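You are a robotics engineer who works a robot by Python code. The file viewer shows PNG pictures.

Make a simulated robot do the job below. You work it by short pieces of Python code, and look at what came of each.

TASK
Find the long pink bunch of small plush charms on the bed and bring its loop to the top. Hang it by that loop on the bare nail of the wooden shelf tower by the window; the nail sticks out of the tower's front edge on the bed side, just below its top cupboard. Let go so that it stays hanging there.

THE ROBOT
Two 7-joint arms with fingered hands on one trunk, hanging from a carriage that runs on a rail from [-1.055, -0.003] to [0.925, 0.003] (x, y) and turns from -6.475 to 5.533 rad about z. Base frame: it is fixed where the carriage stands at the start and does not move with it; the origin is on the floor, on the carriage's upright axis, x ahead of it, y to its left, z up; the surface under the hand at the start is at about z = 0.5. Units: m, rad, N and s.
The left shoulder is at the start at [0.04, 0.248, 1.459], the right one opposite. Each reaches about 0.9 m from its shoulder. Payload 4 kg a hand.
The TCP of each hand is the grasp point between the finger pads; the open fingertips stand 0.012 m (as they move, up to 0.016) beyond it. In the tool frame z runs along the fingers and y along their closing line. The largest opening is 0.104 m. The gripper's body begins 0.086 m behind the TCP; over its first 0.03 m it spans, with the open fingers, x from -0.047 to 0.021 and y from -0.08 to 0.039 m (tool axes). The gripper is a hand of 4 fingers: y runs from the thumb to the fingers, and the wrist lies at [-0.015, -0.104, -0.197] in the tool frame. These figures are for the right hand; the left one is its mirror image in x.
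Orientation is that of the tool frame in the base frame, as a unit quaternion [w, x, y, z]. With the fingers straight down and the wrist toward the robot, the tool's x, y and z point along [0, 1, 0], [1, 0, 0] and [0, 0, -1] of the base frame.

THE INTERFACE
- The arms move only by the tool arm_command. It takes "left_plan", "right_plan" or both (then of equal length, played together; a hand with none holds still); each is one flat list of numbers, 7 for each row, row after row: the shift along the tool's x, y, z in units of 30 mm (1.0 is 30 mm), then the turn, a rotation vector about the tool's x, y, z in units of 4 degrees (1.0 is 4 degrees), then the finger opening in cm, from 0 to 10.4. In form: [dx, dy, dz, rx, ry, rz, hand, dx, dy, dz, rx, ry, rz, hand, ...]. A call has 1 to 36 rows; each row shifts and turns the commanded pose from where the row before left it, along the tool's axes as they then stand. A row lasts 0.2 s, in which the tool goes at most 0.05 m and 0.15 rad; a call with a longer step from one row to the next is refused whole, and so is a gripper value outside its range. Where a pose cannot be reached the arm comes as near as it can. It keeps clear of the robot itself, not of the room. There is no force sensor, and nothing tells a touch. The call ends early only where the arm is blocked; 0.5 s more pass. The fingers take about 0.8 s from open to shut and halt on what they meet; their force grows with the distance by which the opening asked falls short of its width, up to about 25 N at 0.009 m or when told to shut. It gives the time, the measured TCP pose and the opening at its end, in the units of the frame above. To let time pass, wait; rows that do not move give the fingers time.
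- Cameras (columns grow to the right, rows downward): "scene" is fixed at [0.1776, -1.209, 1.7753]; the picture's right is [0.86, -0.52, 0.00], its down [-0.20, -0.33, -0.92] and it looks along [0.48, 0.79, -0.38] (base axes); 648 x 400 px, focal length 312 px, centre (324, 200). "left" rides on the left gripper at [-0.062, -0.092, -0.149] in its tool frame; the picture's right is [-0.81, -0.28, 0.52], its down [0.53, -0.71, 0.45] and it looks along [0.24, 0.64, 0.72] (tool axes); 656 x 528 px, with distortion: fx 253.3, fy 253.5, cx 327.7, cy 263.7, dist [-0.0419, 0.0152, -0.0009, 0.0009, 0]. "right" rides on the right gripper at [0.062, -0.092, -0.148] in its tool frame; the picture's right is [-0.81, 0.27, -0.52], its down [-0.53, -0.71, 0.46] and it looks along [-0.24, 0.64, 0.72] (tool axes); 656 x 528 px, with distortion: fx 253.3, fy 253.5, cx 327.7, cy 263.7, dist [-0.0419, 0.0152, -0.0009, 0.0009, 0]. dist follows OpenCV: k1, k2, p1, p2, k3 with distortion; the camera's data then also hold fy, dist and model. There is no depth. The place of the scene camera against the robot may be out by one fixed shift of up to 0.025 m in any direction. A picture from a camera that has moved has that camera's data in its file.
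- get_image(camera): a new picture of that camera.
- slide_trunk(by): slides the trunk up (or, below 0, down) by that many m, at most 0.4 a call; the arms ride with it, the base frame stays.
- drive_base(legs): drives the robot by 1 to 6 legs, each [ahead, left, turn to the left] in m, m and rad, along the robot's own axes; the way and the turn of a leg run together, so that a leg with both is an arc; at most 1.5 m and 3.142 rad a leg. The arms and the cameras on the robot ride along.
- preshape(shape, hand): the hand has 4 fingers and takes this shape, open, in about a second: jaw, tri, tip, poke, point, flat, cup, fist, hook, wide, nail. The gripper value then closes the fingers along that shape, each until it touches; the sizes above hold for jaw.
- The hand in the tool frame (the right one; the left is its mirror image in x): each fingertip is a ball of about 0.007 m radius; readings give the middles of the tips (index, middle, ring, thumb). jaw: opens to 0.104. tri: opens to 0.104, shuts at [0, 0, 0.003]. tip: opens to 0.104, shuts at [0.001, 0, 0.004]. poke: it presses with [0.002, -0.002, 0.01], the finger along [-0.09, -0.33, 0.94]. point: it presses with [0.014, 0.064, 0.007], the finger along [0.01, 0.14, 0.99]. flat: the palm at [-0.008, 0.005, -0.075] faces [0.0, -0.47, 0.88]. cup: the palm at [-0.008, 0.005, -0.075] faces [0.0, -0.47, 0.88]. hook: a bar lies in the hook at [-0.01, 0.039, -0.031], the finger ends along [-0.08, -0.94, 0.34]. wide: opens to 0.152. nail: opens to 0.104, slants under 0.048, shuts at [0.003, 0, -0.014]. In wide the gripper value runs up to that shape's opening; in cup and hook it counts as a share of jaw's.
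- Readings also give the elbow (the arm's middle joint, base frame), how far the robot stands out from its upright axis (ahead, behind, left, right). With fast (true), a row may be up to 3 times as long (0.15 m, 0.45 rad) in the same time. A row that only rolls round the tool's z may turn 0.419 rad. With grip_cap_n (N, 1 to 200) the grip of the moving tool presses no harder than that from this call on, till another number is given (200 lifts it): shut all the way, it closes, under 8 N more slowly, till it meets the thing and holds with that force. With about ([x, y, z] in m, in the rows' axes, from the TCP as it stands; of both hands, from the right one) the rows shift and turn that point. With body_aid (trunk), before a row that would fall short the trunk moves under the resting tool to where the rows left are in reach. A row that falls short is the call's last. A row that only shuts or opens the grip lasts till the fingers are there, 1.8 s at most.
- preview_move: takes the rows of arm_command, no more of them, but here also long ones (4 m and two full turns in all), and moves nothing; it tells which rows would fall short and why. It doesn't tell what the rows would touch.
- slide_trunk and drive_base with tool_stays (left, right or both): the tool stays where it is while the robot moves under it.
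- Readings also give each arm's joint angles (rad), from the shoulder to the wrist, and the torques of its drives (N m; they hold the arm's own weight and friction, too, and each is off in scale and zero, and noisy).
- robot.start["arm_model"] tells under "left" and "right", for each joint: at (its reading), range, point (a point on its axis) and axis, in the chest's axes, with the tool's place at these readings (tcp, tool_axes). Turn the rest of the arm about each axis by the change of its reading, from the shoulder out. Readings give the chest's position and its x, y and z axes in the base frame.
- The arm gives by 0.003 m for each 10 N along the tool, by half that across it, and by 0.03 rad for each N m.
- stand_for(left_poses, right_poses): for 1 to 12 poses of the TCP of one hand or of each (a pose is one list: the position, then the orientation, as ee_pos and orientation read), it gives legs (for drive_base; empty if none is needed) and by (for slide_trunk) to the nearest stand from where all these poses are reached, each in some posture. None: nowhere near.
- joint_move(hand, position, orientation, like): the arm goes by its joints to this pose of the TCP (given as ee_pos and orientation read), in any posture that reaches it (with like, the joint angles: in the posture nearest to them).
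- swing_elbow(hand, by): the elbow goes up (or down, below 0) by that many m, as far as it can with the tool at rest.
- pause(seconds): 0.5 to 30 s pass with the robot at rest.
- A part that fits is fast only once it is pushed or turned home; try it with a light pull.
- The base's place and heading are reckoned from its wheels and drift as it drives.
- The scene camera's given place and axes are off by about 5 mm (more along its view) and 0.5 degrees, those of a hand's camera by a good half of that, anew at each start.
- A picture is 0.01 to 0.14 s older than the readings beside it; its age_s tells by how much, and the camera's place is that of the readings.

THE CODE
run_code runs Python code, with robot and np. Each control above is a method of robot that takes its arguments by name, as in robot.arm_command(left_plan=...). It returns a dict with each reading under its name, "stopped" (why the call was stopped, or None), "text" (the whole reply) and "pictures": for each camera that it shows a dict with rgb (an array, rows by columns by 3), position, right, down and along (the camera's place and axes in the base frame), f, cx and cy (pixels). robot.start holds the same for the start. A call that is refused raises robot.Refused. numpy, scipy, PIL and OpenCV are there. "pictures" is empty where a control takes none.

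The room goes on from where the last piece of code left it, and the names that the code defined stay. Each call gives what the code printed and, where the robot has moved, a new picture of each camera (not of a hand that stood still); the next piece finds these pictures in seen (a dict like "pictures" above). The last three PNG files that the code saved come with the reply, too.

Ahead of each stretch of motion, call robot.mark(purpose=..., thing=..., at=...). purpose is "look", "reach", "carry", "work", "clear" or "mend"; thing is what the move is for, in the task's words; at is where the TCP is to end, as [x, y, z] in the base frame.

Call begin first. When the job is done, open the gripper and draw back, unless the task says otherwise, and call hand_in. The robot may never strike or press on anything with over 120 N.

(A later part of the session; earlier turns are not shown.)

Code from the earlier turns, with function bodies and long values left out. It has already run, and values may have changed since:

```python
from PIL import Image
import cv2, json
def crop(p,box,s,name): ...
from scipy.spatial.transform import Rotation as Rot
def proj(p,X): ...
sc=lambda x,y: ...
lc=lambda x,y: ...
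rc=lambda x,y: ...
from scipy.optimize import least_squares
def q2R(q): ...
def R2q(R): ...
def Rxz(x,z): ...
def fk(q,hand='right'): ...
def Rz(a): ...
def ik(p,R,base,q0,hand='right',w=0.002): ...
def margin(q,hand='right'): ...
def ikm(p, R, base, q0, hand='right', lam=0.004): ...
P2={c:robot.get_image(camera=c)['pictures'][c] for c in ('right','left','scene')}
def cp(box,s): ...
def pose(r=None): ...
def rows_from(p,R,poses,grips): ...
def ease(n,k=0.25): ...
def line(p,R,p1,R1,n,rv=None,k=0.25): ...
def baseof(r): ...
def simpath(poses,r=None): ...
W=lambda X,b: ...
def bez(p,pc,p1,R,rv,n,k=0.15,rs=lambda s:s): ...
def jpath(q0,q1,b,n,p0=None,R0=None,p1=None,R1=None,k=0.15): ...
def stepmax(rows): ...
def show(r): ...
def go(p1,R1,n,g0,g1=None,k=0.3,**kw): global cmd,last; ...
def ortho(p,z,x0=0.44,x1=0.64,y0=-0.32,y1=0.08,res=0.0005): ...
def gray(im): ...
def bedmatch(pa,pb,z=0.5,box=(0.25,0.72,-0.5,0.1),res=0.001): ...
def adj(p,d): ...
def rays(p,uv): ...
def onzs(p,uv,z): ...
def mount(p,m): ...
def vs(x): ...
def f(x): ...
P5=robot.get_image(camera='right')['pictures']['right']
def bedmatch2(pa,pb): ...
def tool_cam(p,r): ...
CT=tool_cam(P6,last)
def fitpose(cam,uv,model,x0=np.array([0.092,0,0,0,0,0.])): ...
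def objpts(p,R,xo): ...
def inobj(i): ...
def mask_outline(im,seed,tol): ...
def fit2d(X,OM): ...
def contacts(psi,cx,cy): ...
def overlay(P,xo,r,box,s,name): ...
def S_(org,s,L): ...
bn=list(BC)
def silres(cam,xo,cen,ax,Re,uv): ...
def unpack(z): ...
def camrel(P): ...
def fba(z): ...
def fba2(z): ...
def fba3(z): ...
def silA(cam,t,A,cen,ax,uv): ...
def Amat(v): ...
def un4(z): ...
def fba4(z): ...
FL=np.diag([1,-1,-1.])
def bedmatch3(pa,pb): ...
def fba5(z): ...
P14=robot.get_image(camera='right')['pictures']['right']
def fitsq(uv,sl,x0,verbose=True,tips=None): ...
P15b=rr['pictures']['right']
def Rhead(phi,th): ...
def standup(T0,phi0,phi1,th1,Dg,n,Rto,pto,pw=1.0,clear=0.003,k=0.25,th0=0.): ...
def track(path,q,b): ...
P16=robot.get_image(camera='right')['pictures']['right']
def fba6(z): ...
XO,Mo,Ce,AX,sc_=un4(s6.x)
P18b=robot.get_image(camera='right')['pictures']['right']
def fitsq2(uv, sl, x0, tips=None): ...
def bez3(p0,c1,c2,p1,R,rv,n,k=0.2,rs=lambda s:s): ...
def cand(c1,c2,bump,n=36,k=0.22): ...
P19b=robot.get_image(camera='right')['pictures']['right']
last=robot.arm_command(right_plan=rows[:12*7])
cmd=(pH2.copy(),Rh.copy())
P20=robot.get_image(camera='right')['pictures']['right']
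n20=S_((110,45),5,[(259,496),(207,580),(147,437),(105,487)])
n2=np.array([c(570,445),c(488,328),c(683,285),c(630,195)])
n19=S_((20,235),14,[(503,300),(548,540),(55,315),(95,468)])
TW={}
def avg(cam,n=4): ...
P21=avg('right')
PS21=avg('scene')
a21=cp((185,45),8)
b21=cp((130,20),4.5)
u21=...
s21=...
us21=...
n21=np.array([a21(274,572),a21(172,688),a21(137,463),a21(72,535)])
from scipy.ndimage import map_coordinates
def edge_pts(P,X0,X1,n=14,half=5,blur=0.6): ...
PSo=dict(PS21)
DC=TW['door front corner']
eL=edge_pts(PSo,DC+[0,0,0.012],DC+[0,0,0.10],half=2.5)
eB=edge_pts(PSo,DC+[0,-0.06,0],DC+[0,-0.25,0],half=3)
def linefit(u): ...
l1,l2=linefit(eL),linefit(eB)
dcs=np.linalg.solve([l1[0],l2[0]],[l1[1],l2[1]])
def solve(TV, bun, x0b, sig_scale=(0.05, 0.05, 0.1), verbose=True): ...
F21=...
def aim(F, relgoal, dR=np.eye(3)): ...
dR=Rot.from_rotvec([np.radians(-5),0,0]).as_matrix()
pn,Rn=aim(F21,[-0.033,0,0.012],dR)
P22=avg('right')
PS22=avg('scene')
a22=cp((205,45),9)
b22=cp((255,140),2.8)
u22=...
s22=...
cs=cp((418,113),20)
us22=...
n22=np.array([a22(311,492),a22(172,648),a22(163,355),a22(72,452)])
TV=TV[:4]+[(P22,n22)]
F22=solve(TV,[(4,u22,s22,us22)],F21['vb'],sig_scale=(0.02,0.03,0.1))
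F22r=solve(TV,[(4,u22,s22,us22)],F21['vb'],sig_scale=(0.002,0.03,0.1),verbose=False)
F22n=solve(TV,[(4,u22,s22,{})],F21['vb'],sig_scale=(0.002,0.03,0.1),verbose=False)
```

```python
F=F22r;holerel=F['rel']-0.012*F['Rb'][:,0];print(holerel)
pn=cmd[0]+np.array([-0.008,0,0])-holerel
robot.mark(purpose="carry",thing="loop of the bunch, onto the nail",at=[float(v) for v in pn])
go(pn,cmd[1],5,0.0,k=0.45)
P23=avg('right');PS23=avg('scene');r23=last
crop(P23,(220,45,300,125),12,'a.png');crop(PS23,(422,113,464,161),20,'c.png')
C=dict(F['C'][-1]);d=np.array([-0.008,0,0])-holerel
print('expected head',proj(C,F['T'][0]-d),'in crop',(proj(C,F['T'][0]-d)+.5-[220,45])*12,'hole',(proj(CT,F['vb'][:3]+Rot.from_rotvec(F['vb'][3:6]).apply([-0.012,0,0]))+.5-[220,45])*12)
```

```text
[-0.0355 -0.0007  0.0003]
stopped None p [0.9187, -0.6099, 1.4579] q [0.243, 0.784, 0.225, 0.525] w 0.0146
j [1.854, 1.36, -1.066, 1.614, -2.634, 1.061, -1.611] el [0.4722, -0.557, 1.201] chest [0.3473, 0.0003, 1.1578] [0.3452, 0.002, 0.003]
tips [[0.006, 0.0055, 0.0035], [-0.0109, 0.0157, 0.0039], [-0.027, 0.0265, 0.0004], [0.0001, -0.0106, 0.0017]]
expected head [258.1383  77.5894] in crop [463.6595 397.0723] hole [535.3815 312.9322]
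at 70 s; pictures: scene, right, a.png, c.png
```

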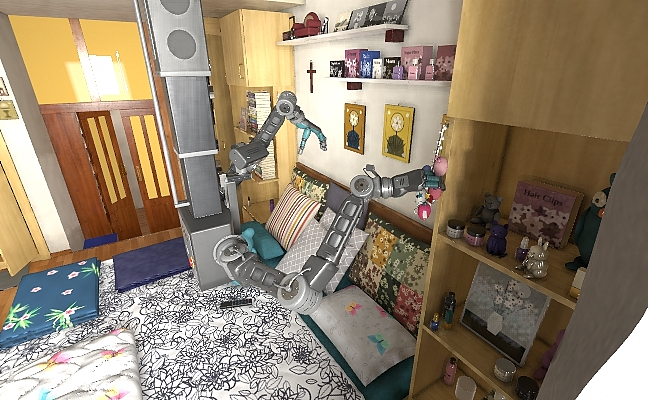

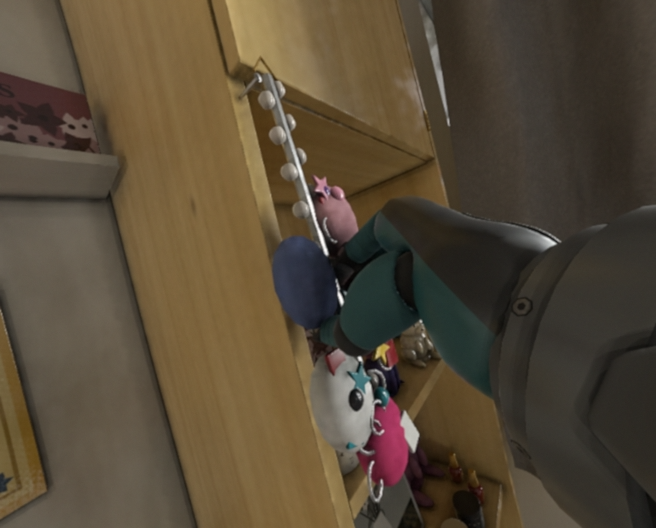

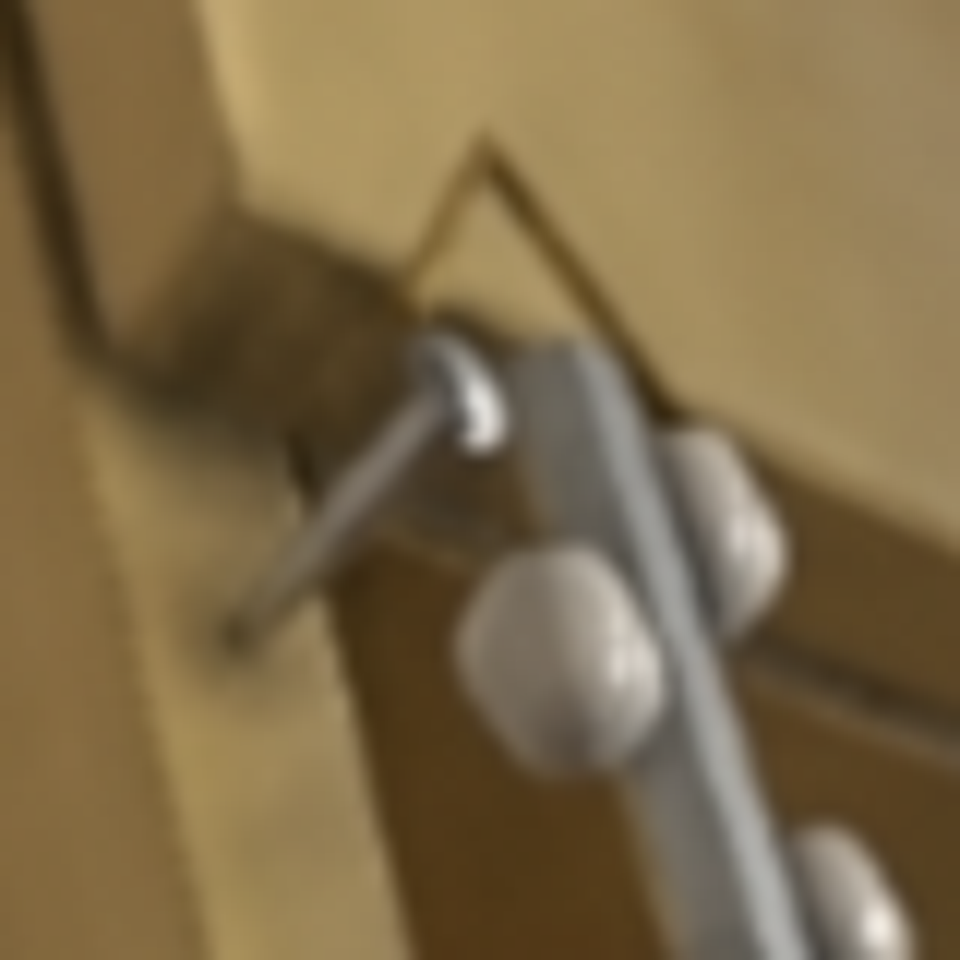

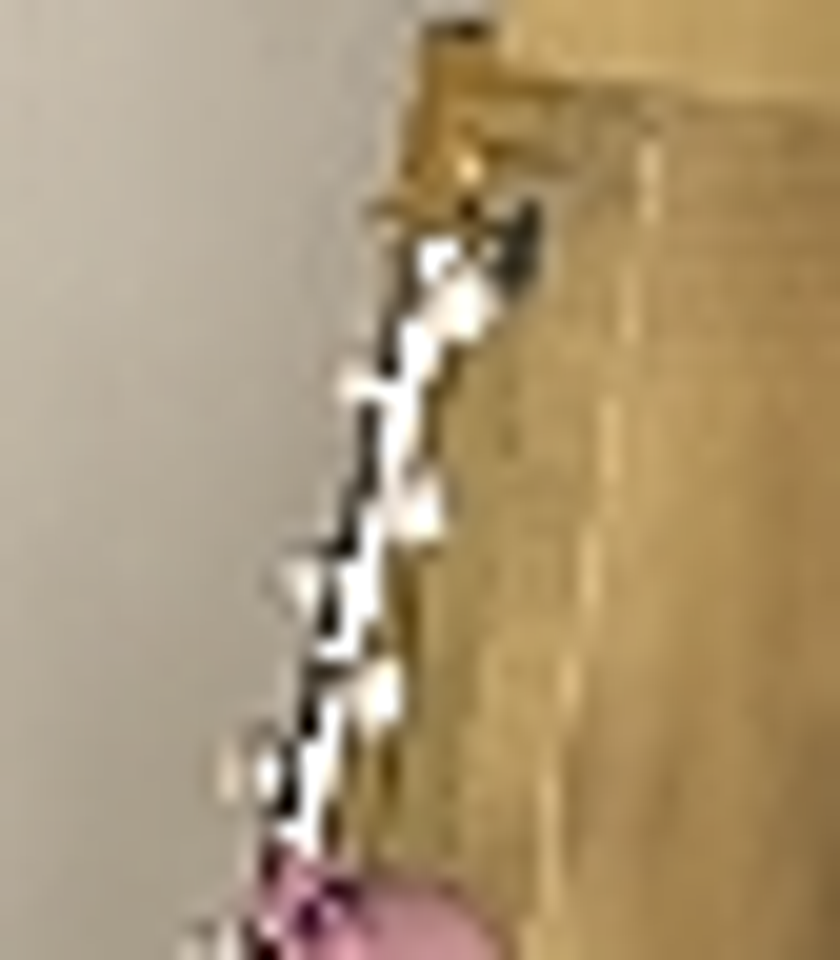

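```python
pn=cmd[0]+np.array([0.0145,-0.0002,-0.0003])
robot.mark(purpose="carry",thing="loop of the bunch, onto the nail",at=[float(v) for v in pn])
go(pn,cmd[1],5,0.0,k=0.3)
P24=avg('right');PS24=avg('scene');r24=last
crop(P24,(220,35,300,115),12,'a.png');crop(PS24,(424,110,466,158),20,'c.png')
print(cv2.phaseCorrelate(gray(P23['rgb'])[92:145,258:300].astype(np.float32),gray(P24['rgb'])[92:145,258:300].astype(np.float32)))
```

```text
stopped None p [0.9325, -0.6097, 1.4568] q [0.244, 0.784, 0.225, 0.525] w 0.0146
j [1.847, 1.323, -1.07, 1.569, -2.655, 1.047, -1.609] el [0.4861, -0.5544, 1.1994] chest [0.3472, 0.0003, 1.1578] [0.3452, 0.002, 0.003]
tips [[0.006, 0.0055, 0.0035], [-0.0109, 0.0157, 0.0039], [-0.027, 0.0265, 0.0004], [0.0001, -0.0106, 0.0017]]
((0.6833969756368283, -0.009895665699751532), 0.9208171887652864)
at 71 s; pictures: scene, right, a.png, c.png
```

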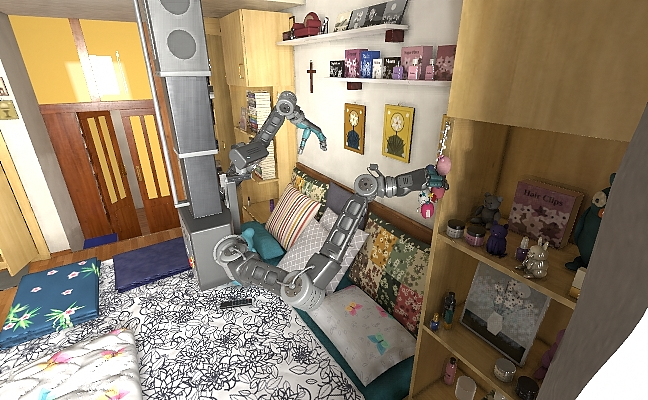

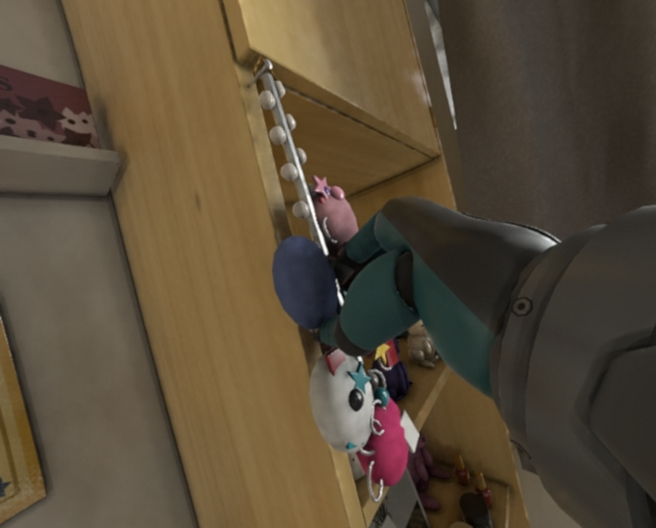

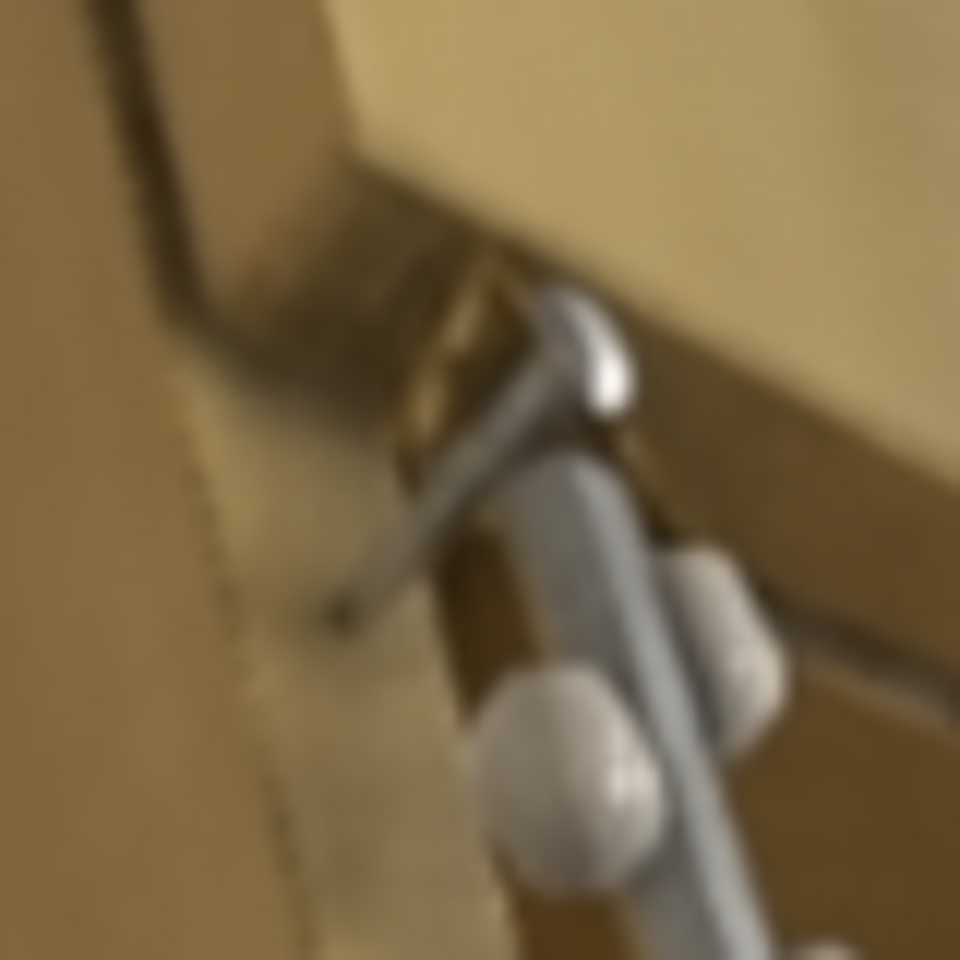

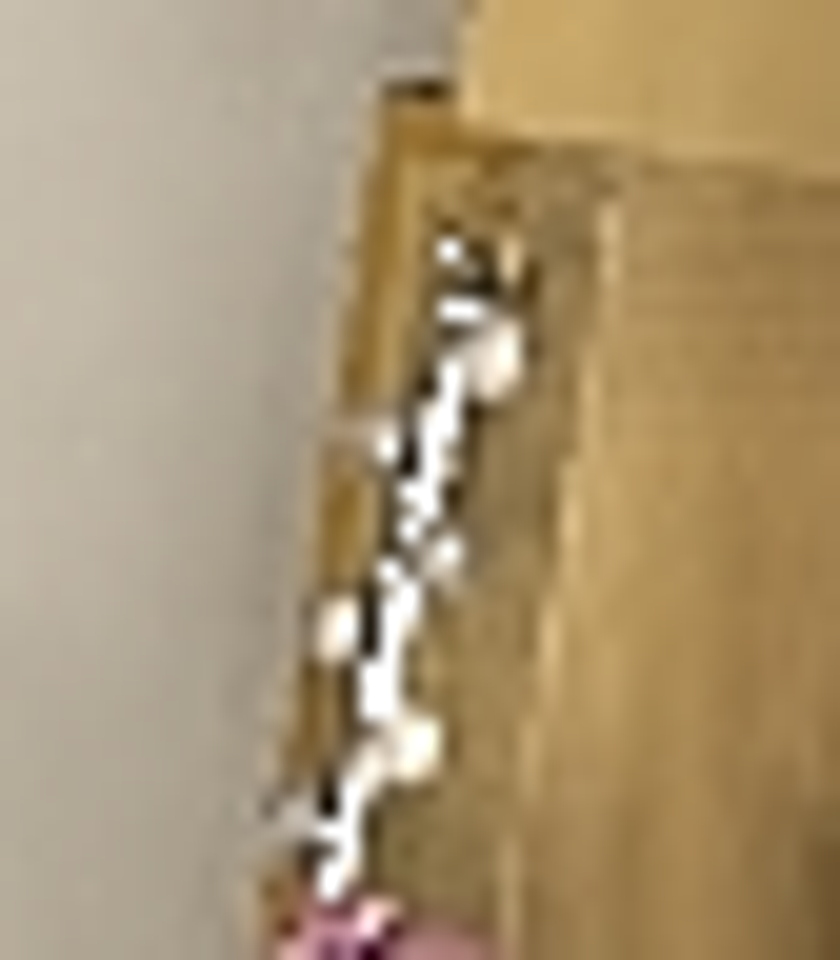

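```python
pn=cmd[0]+np.array([0.0025,0,-0.0075])
robot.mark(purpose="carry",thing="loop of the bunch, onto the nail",at=[float(v) for v in pn])
go(pn,cmd[1],4,0.0,k=0.4)
P25=avg('right');PS25=avg('scene');r25=last
crop(P25,(220,25,300,105),12,'a.png')
print(cv2.phaseCorrelate(gray(P24['rgb'])[92:145,258:300].astype(np.float32),gray(P25['rgb'])[92:145,258:300].astype(np.float32)))
tiles=[]
for P_ in (P15b,P5,P18b,P14,P16):
    im=P_['rgb'][195:425,275:415].astype(np.float32);im=np.clip(255*(im/230)**0.6,0,255).astype(np.uint8);im=cv2.resize(im,None,fx=3,fy=3,interpolation=cv2.INTER_CUBIC)
    for xt,col,ys in ((0.006,(255,0,0),np.arange(0.0,0.081,0.02)),(0.0,(0,90,255),np.arange(-0.08,-0.01,0.02))):
        for yy in ys:
            uv=(proj(CT,np.array([[xt,yy,z] for z in (0.004,-0.016,-0.036)]))+.5-[275,195])*3
            for u_ in uv: cv2.circle(im,tuple(int(a_) for a_ in u_),2,col,-1)
            cv2.polylines(im,[uv.astype(np.int32)],False,col,1)
    tiles.append(im)
Image.fromarray(np.hstack(tiles[:3])).save('b.png');Image.fromarray(np.hstack(tiles[3:])).save('c.png')
```

```text
stopped None p [0.9359, -0.6104, 1.4515] q [0.243, 0.783, 0.227, 0.526] w 0.0145
j [1.833, 1.33, -1.073, 1.58, -2.663, 1.038, -1.592] el [0.4857, -0.5576, 1.2012] chest [0.3475, 0.0002, 1.1578] [0.3452, 0.002, 0.003]
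tips [[0.006, 0.0055, 0.0035], [-0.0109, 0.0157, 0.0039], [-0.027, 0.0265, 0.0004], [0.0013, -0.011, 0.0011]]
((0.2629380704588691, -0.36930436671103806), 0.9283345216586266)
at 72 s; pictures: scene, right, a.png, b.png, c.png
```

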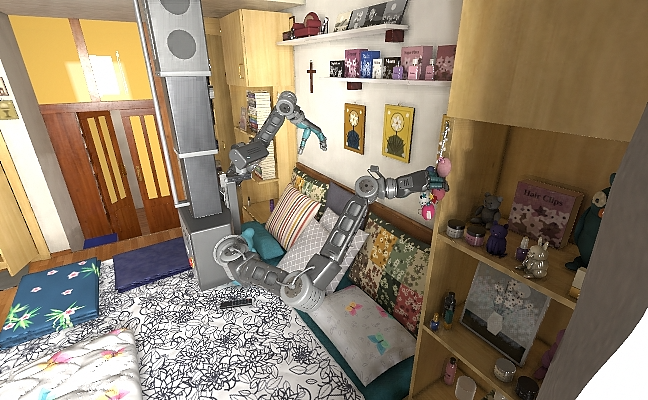

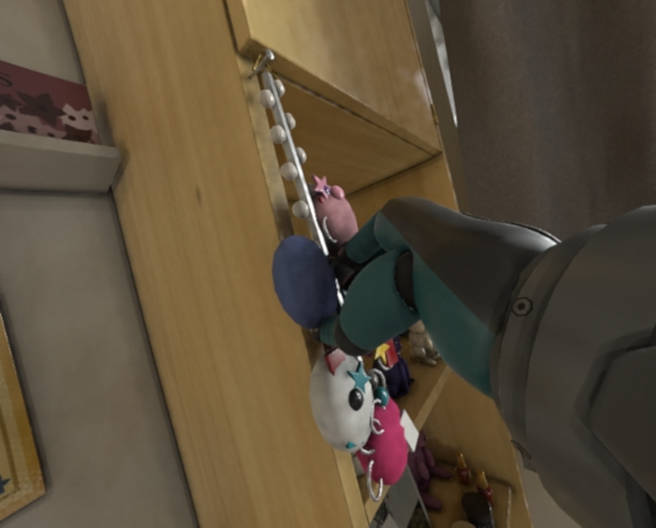

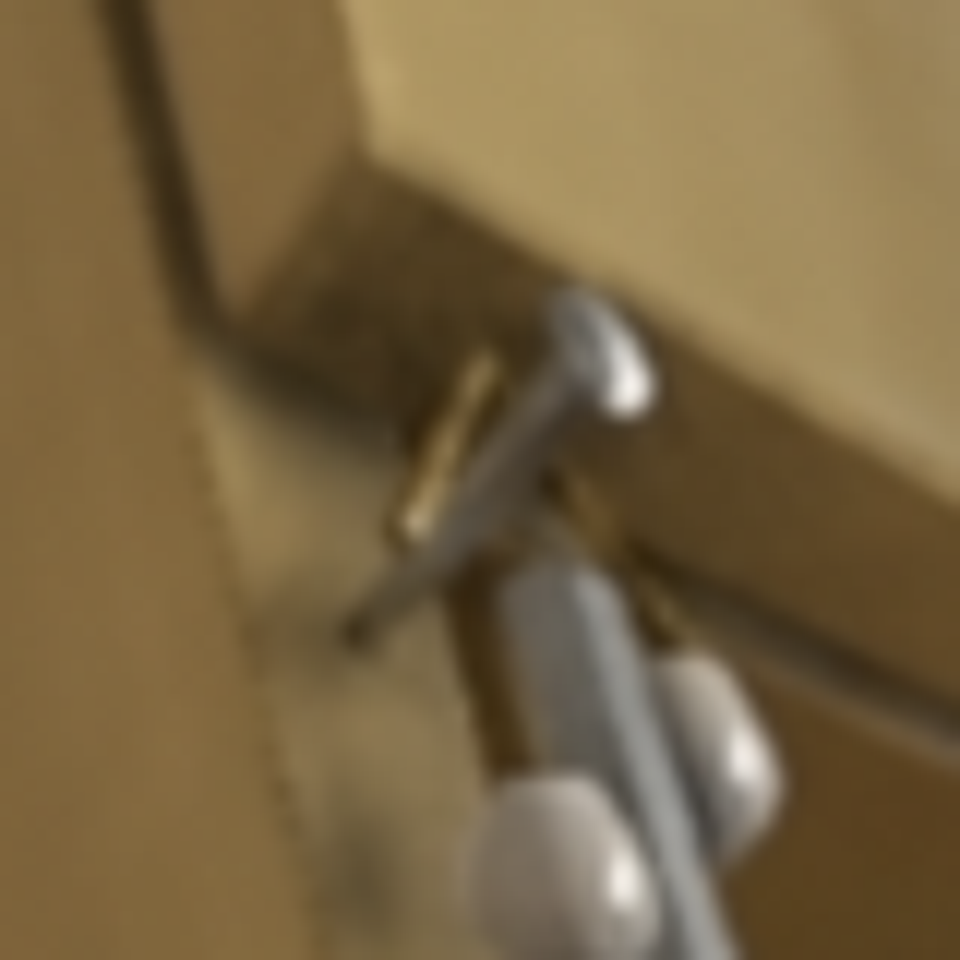

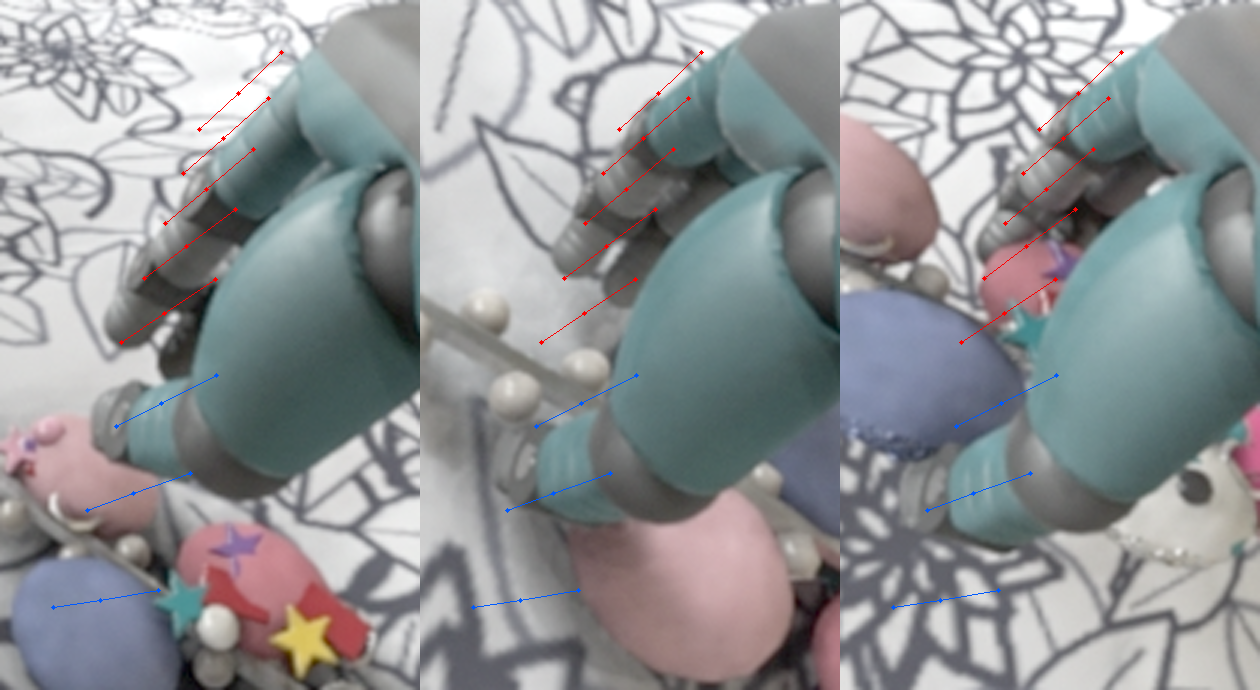

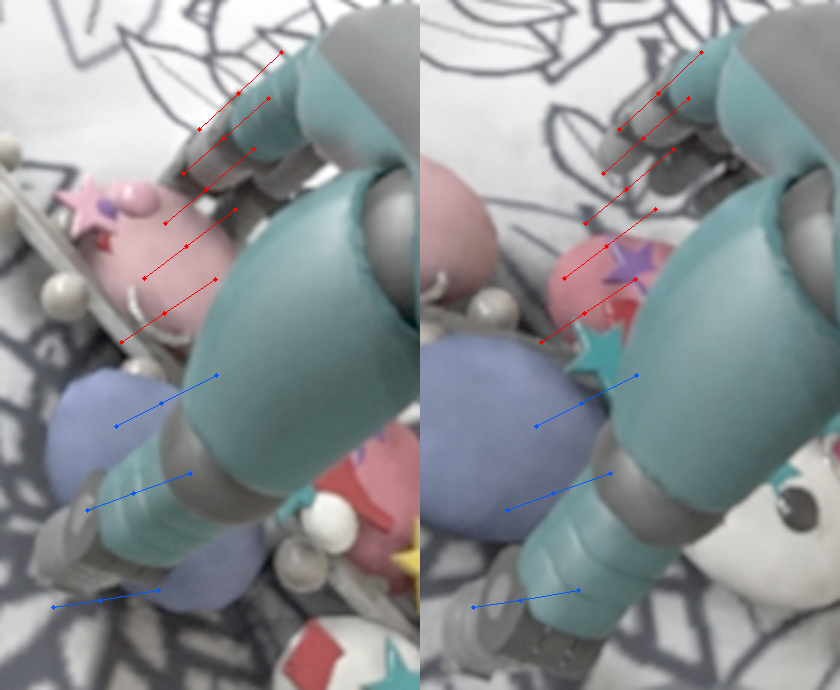

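```python
zb=F['Rb'][:,2];cen=cmd[0]+cmd[1]@np.array([0.003,-0.002,-0.018])
ws=[0,0,0.4,1.2,2.2,3.2,4.2,5.2,6.4,8,10,12,13.5,13.5]
an=[0,0,0,0,2,6,10.5,14,17,19,20,20,20,20]
dz=[-0.0018,-0.0032]+[-0.0032]*12
path=[]
for a_,d_ in zip(an,dz):
    Rr=Rot.from_rotvec(zb*np.radians(a_)).as_matrix();path.append((cen+Rr@(cmd[0]-cen)+[0,0,d_],Rr@cmd[1]))
rows=rows_from(cmd[0],cmd[1],path,ws)
print(robot.preview_move(right_plan=rows)['text'],stepmax(rows))
for (pp,RR),w_ in list(zip(path,ws))[2::3]:
    h_=w_/200+0.007;print(w_,[(pp+RR@np.array(t_)).round(3).tolist() for t_ in ([0.006,h_,0.004],[-0.027,h_,0],[0,-h_,0.003])])
robot.mark(purpose="clear",thing="pink bunch of plush charms",at=[float(v) for v in path[-1][0]])
last=robot.arm_command(right_plan=rows);cmd=(path[-1][0].copy(),path[-1][1].copy());show(last)
P26=robot.get_image(camera='right')['pictures']['right'];PS26=robot.get_image(camera='scene')['pictures']['scene']
u=proj(P26,F['T'][0]);print(u)
crop(P26,(int(u[0])-45,int(u[1])-35,int(u[0])+45,int(u[1])+55),10,'a.png');crop(PS26,(395,100,485,235),7.5,'b.png')
```

```text
every row is in reach
right fingertips at the last pose, as now bent (base frame): [[0.941, -0.612, 1.452], [0.937, -0.627, 1.44], [0.928, -0.642, 1.429], [0.937, -0.597, 1.443]] (np.float64(0.001800000000000024), np.float64(0.07853515750491652))
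0.4 [[0.943, -0.614, 1.455], [0.928, -0.633, 1.432], [0.938, -0.603, 1.439]]
3.2 [[0.944, -0.626, 1.461], [0.929, -0.643, 1.437], [0.937, -0.59, 1.432]]
6.4 [[0.945, -0.642, 1.463], [0.929, -0.654, 1.436], [0.937, -0.572, 1.429]]
12 [[0.946, -0.669, 1.47], [0.931, -0.68, 1.442], [0.935, -0.545, 1.422]]
stopped None p [0.9357, -0.6074, 1.4454] q [0.117, 0.812, 0.116, 0.56] w 0.1347
j [1.85, 1.255, -1.018, 1.518, -2.571, 1.253, -1.41] el [0.5026, -0.5478, 1.2089] chest [0.3474, 0.0002, 1.1578] [0.3452, 0.002, 0.003]
tips [[0.0059, 0.074, -0.0071], [-0.0109, 0.075, -0.0057], [-0.0287, 0.0747, -0.0105], [-0.0006, -0.0751, -0.0083]]
[173.6793   9.7197]
at 81 s; pictures: scene, right, a.png, b.png
```

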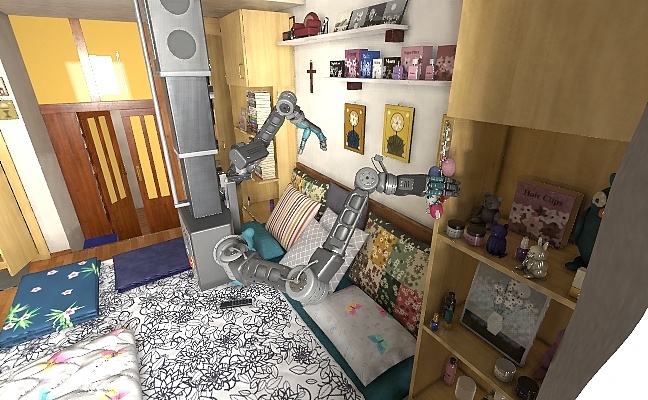

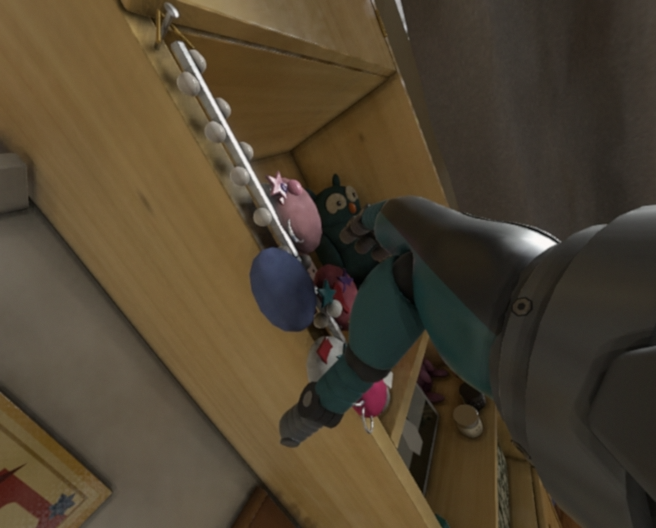

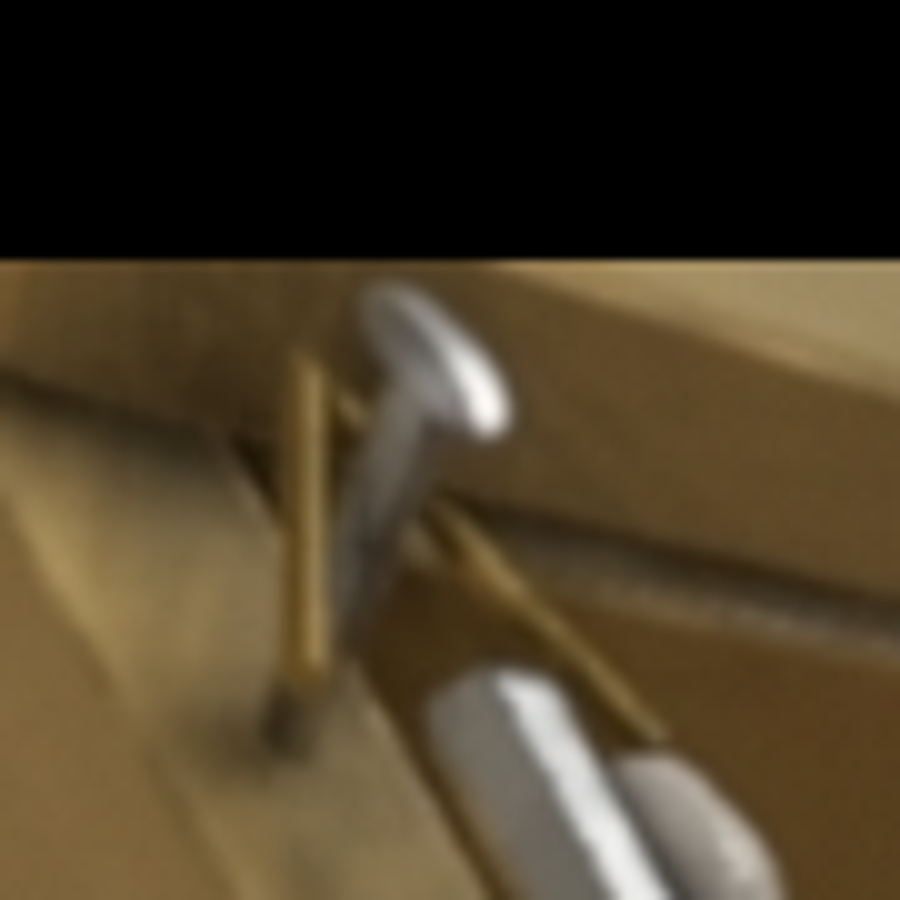

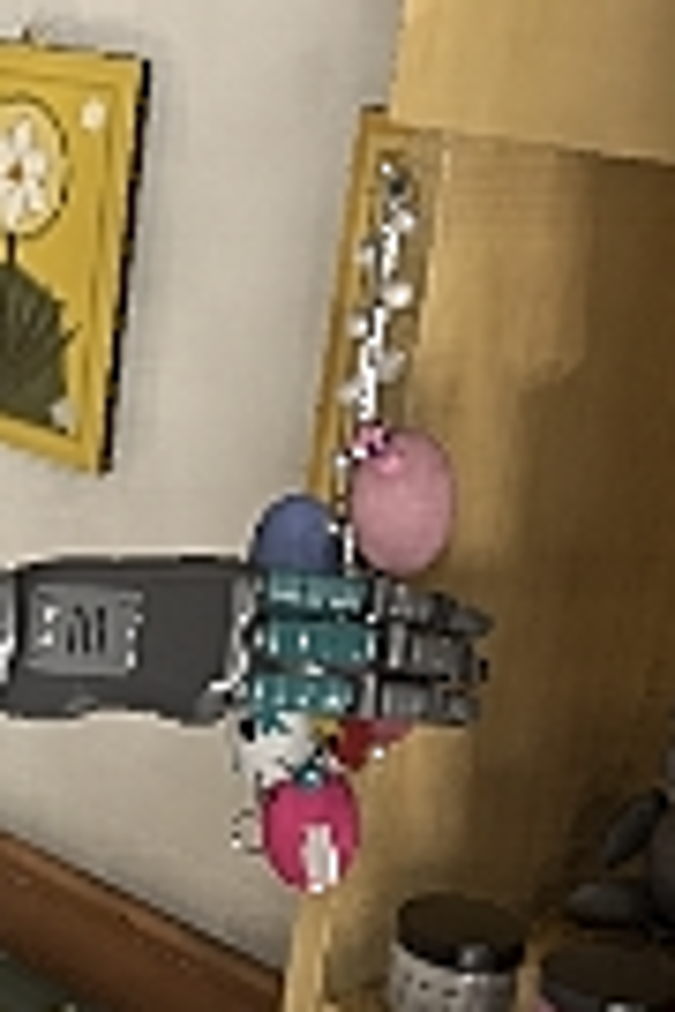

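```python
tgt=cmd[0]+np.array([-0.18,0.012,0.0])
path=line(cmd[0],cmd[1],tgt,cmd[1],9,k=0.4)
rows=rows_from(cmd[0],cmd[1],path,[13.5]*9)
pv=robot.preview_move(right_plan=rows)
print(pv['text'])
```

```text
every row is in reach
right fingertips at the last pose, as now bent (base frame): [[0.756, -0.663, 1.478], [0.751, -0.67, 1.463], [0.741, -0.675, 1.449], [0.744, -0.524, 1.425]]
at 81 s; pictures: scene
```

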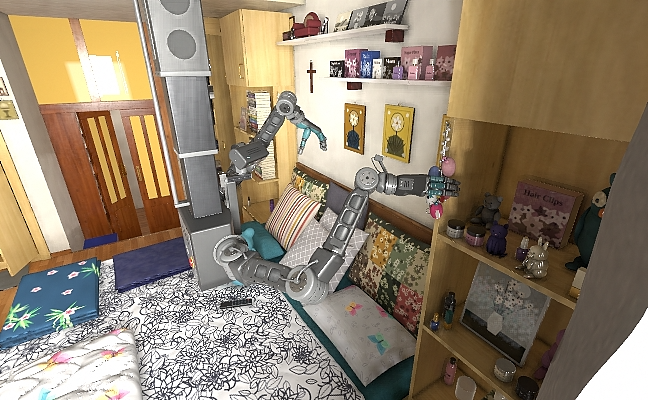

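```python
robot.mark(purpose="clear", thing="pink bunch of plush charms", at=[float(v) for v in tgt])
r=go(tgt,cmd[1],9,13.5,k=0.4)
print(r['stopped'])
```

```text
stopped None p [0.7547, -0.5959, 1.4453] q [0.118, 0.812, 0.116, 0.56] w 0.1347
j [1.885, 1.655, -0.859, 1.958, -2.295, 1.438, -1.449] el [0.3775, -0.5714, 1.1747] chest [0.3474, 0.0002, 1.1578] [0.3452, 0.002, 0.003]
tips [[0.0059, 0.074, -0.0071], [-0.0109, 0.075, -0.0057], [-0.0287, 0.0747, -0.0105], [-0.0006, -0.0751, -0.0083]]
None
at 83 s; pictures: scene, right
```

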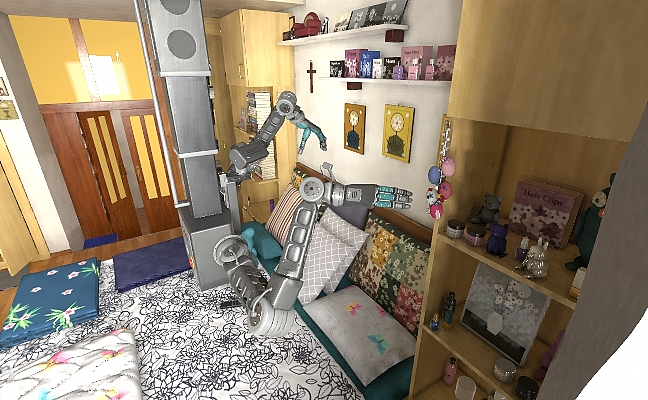

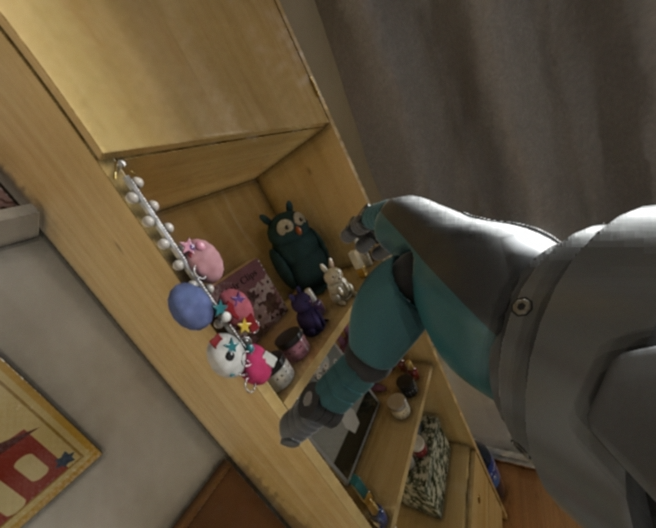

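```python
import time
from PIL import Image
a=robot.get_image(camera='right')['pictures']['right']
time.sleep(2.0)
b=robot.get_image(camera='right')['pictures']['right']
s=robot.get_image(camera='scene')['pictures']['scene']
d=np.abs(a['rgb'].astype(float)-b['rgb'].astype(float)).mean(2)
print(d[150:400,100:300].mean(), d[150:400,100:300].max(), d[0:140,100:300].mean())
Image.fromarray(b['rgb'][135:235,85:185]).resize((900,900),Image.LANCZOS).save('fin_nail.png')
s0=robot.start['pictures']['scene']['rgb']
Image.fromarray(np.hstack([s0[90:400,400:648],s['rgb'][90:400,400:648]])).resize((496*3,310*3),Image.LANCZOS).save('fin_shelf.png')
Image.fromarray(np.vstack([s0,s['rgb']])).resize((648*3//2,1200),Image.LANCZOS).save('fin_all.png')
```

```text
5.633773333333334 15.333333333333334 6.340392857142857
at 83 s; pictures: fin_nail.png, fin_shelf.png, fin_all.png
```

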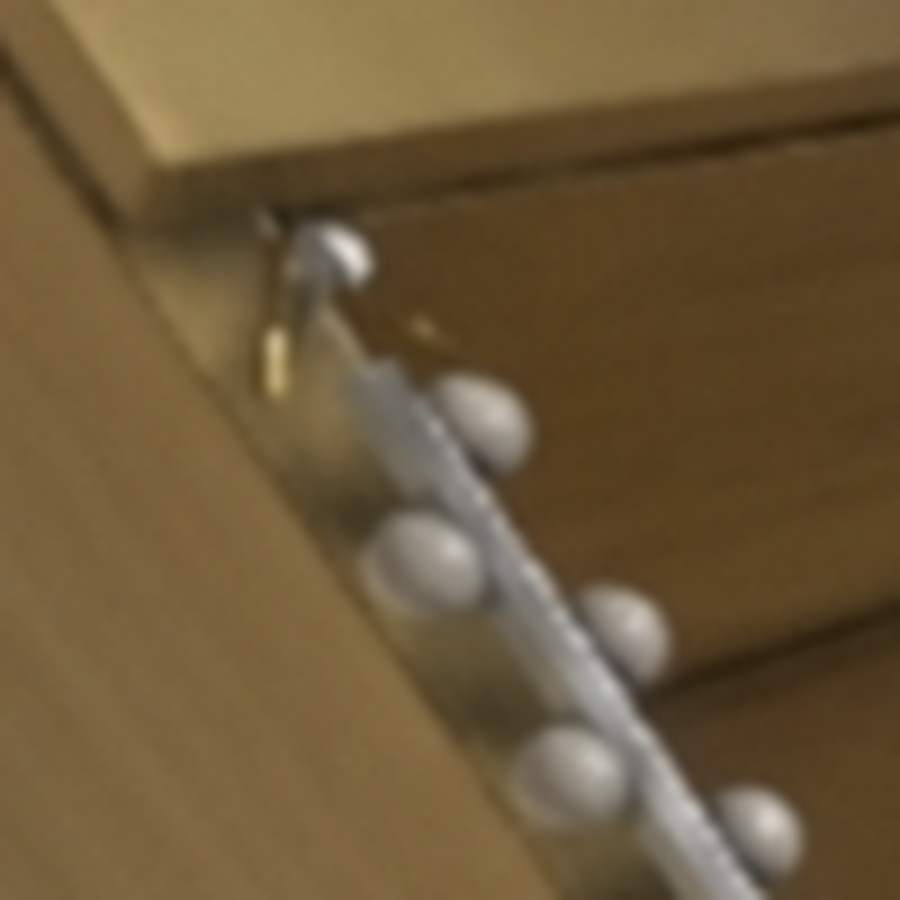

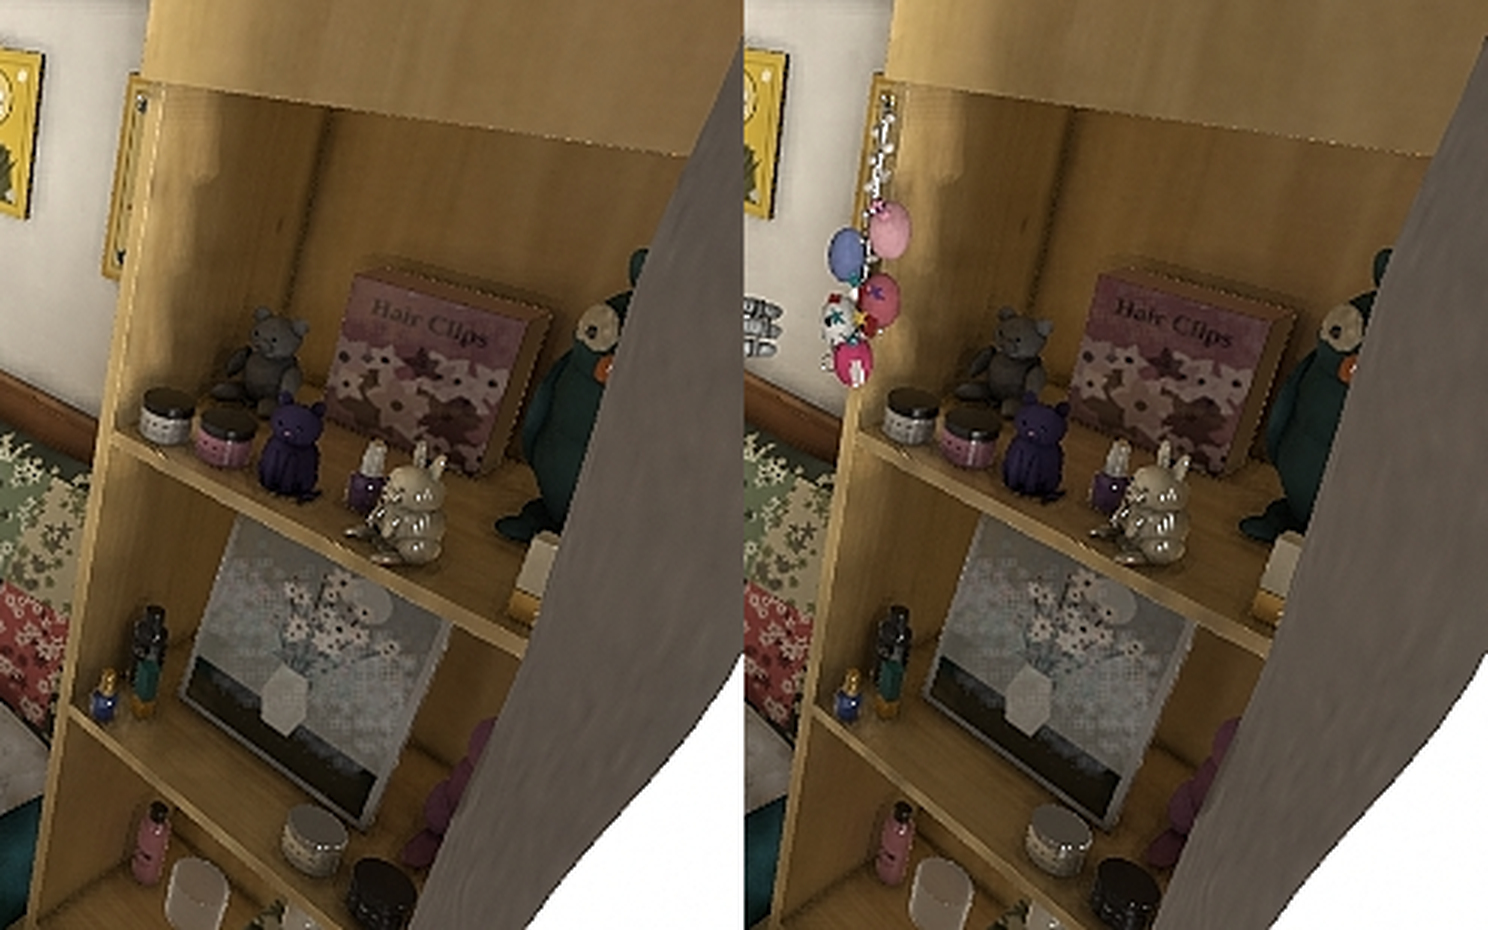

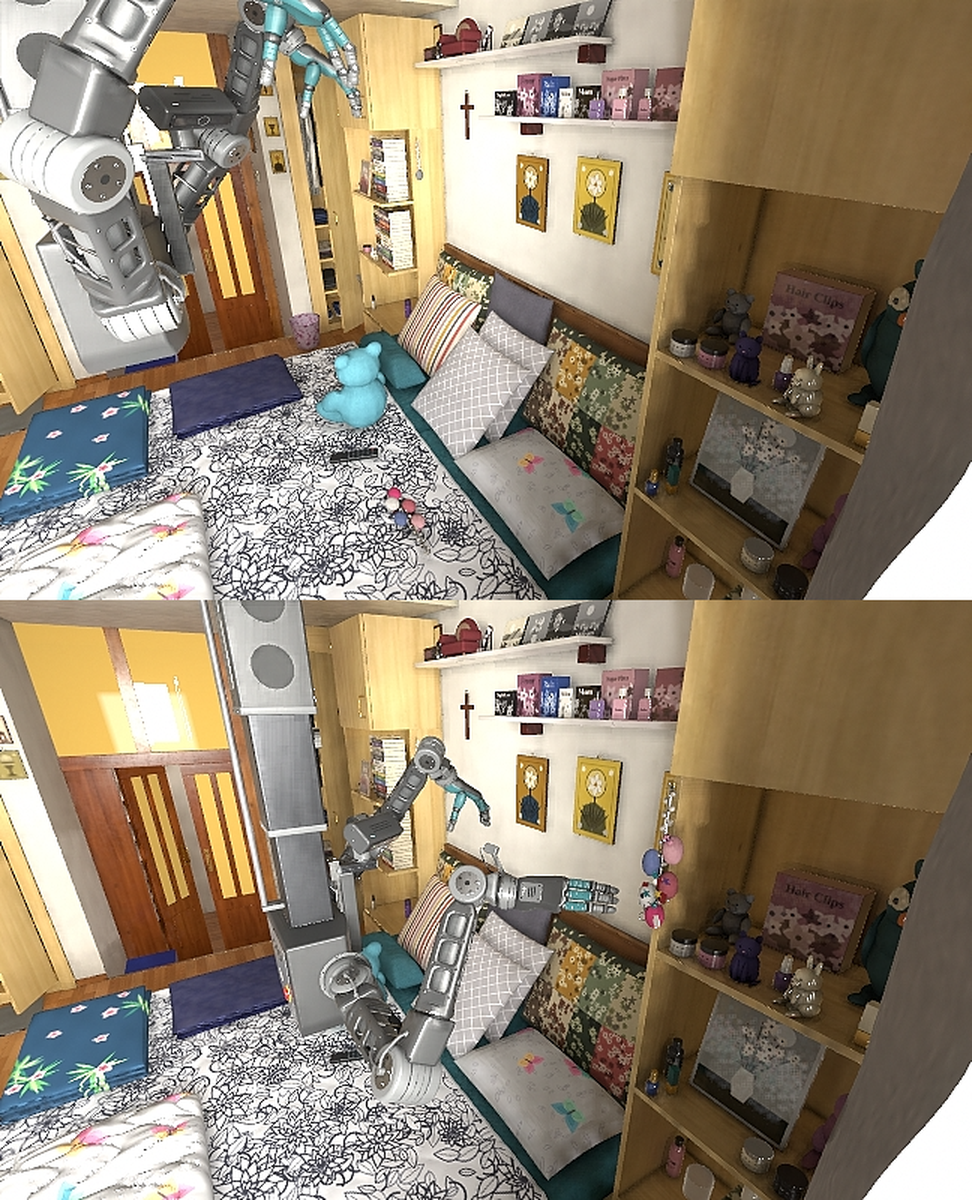

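Request:
hand_in()

```text
Handed in.
```

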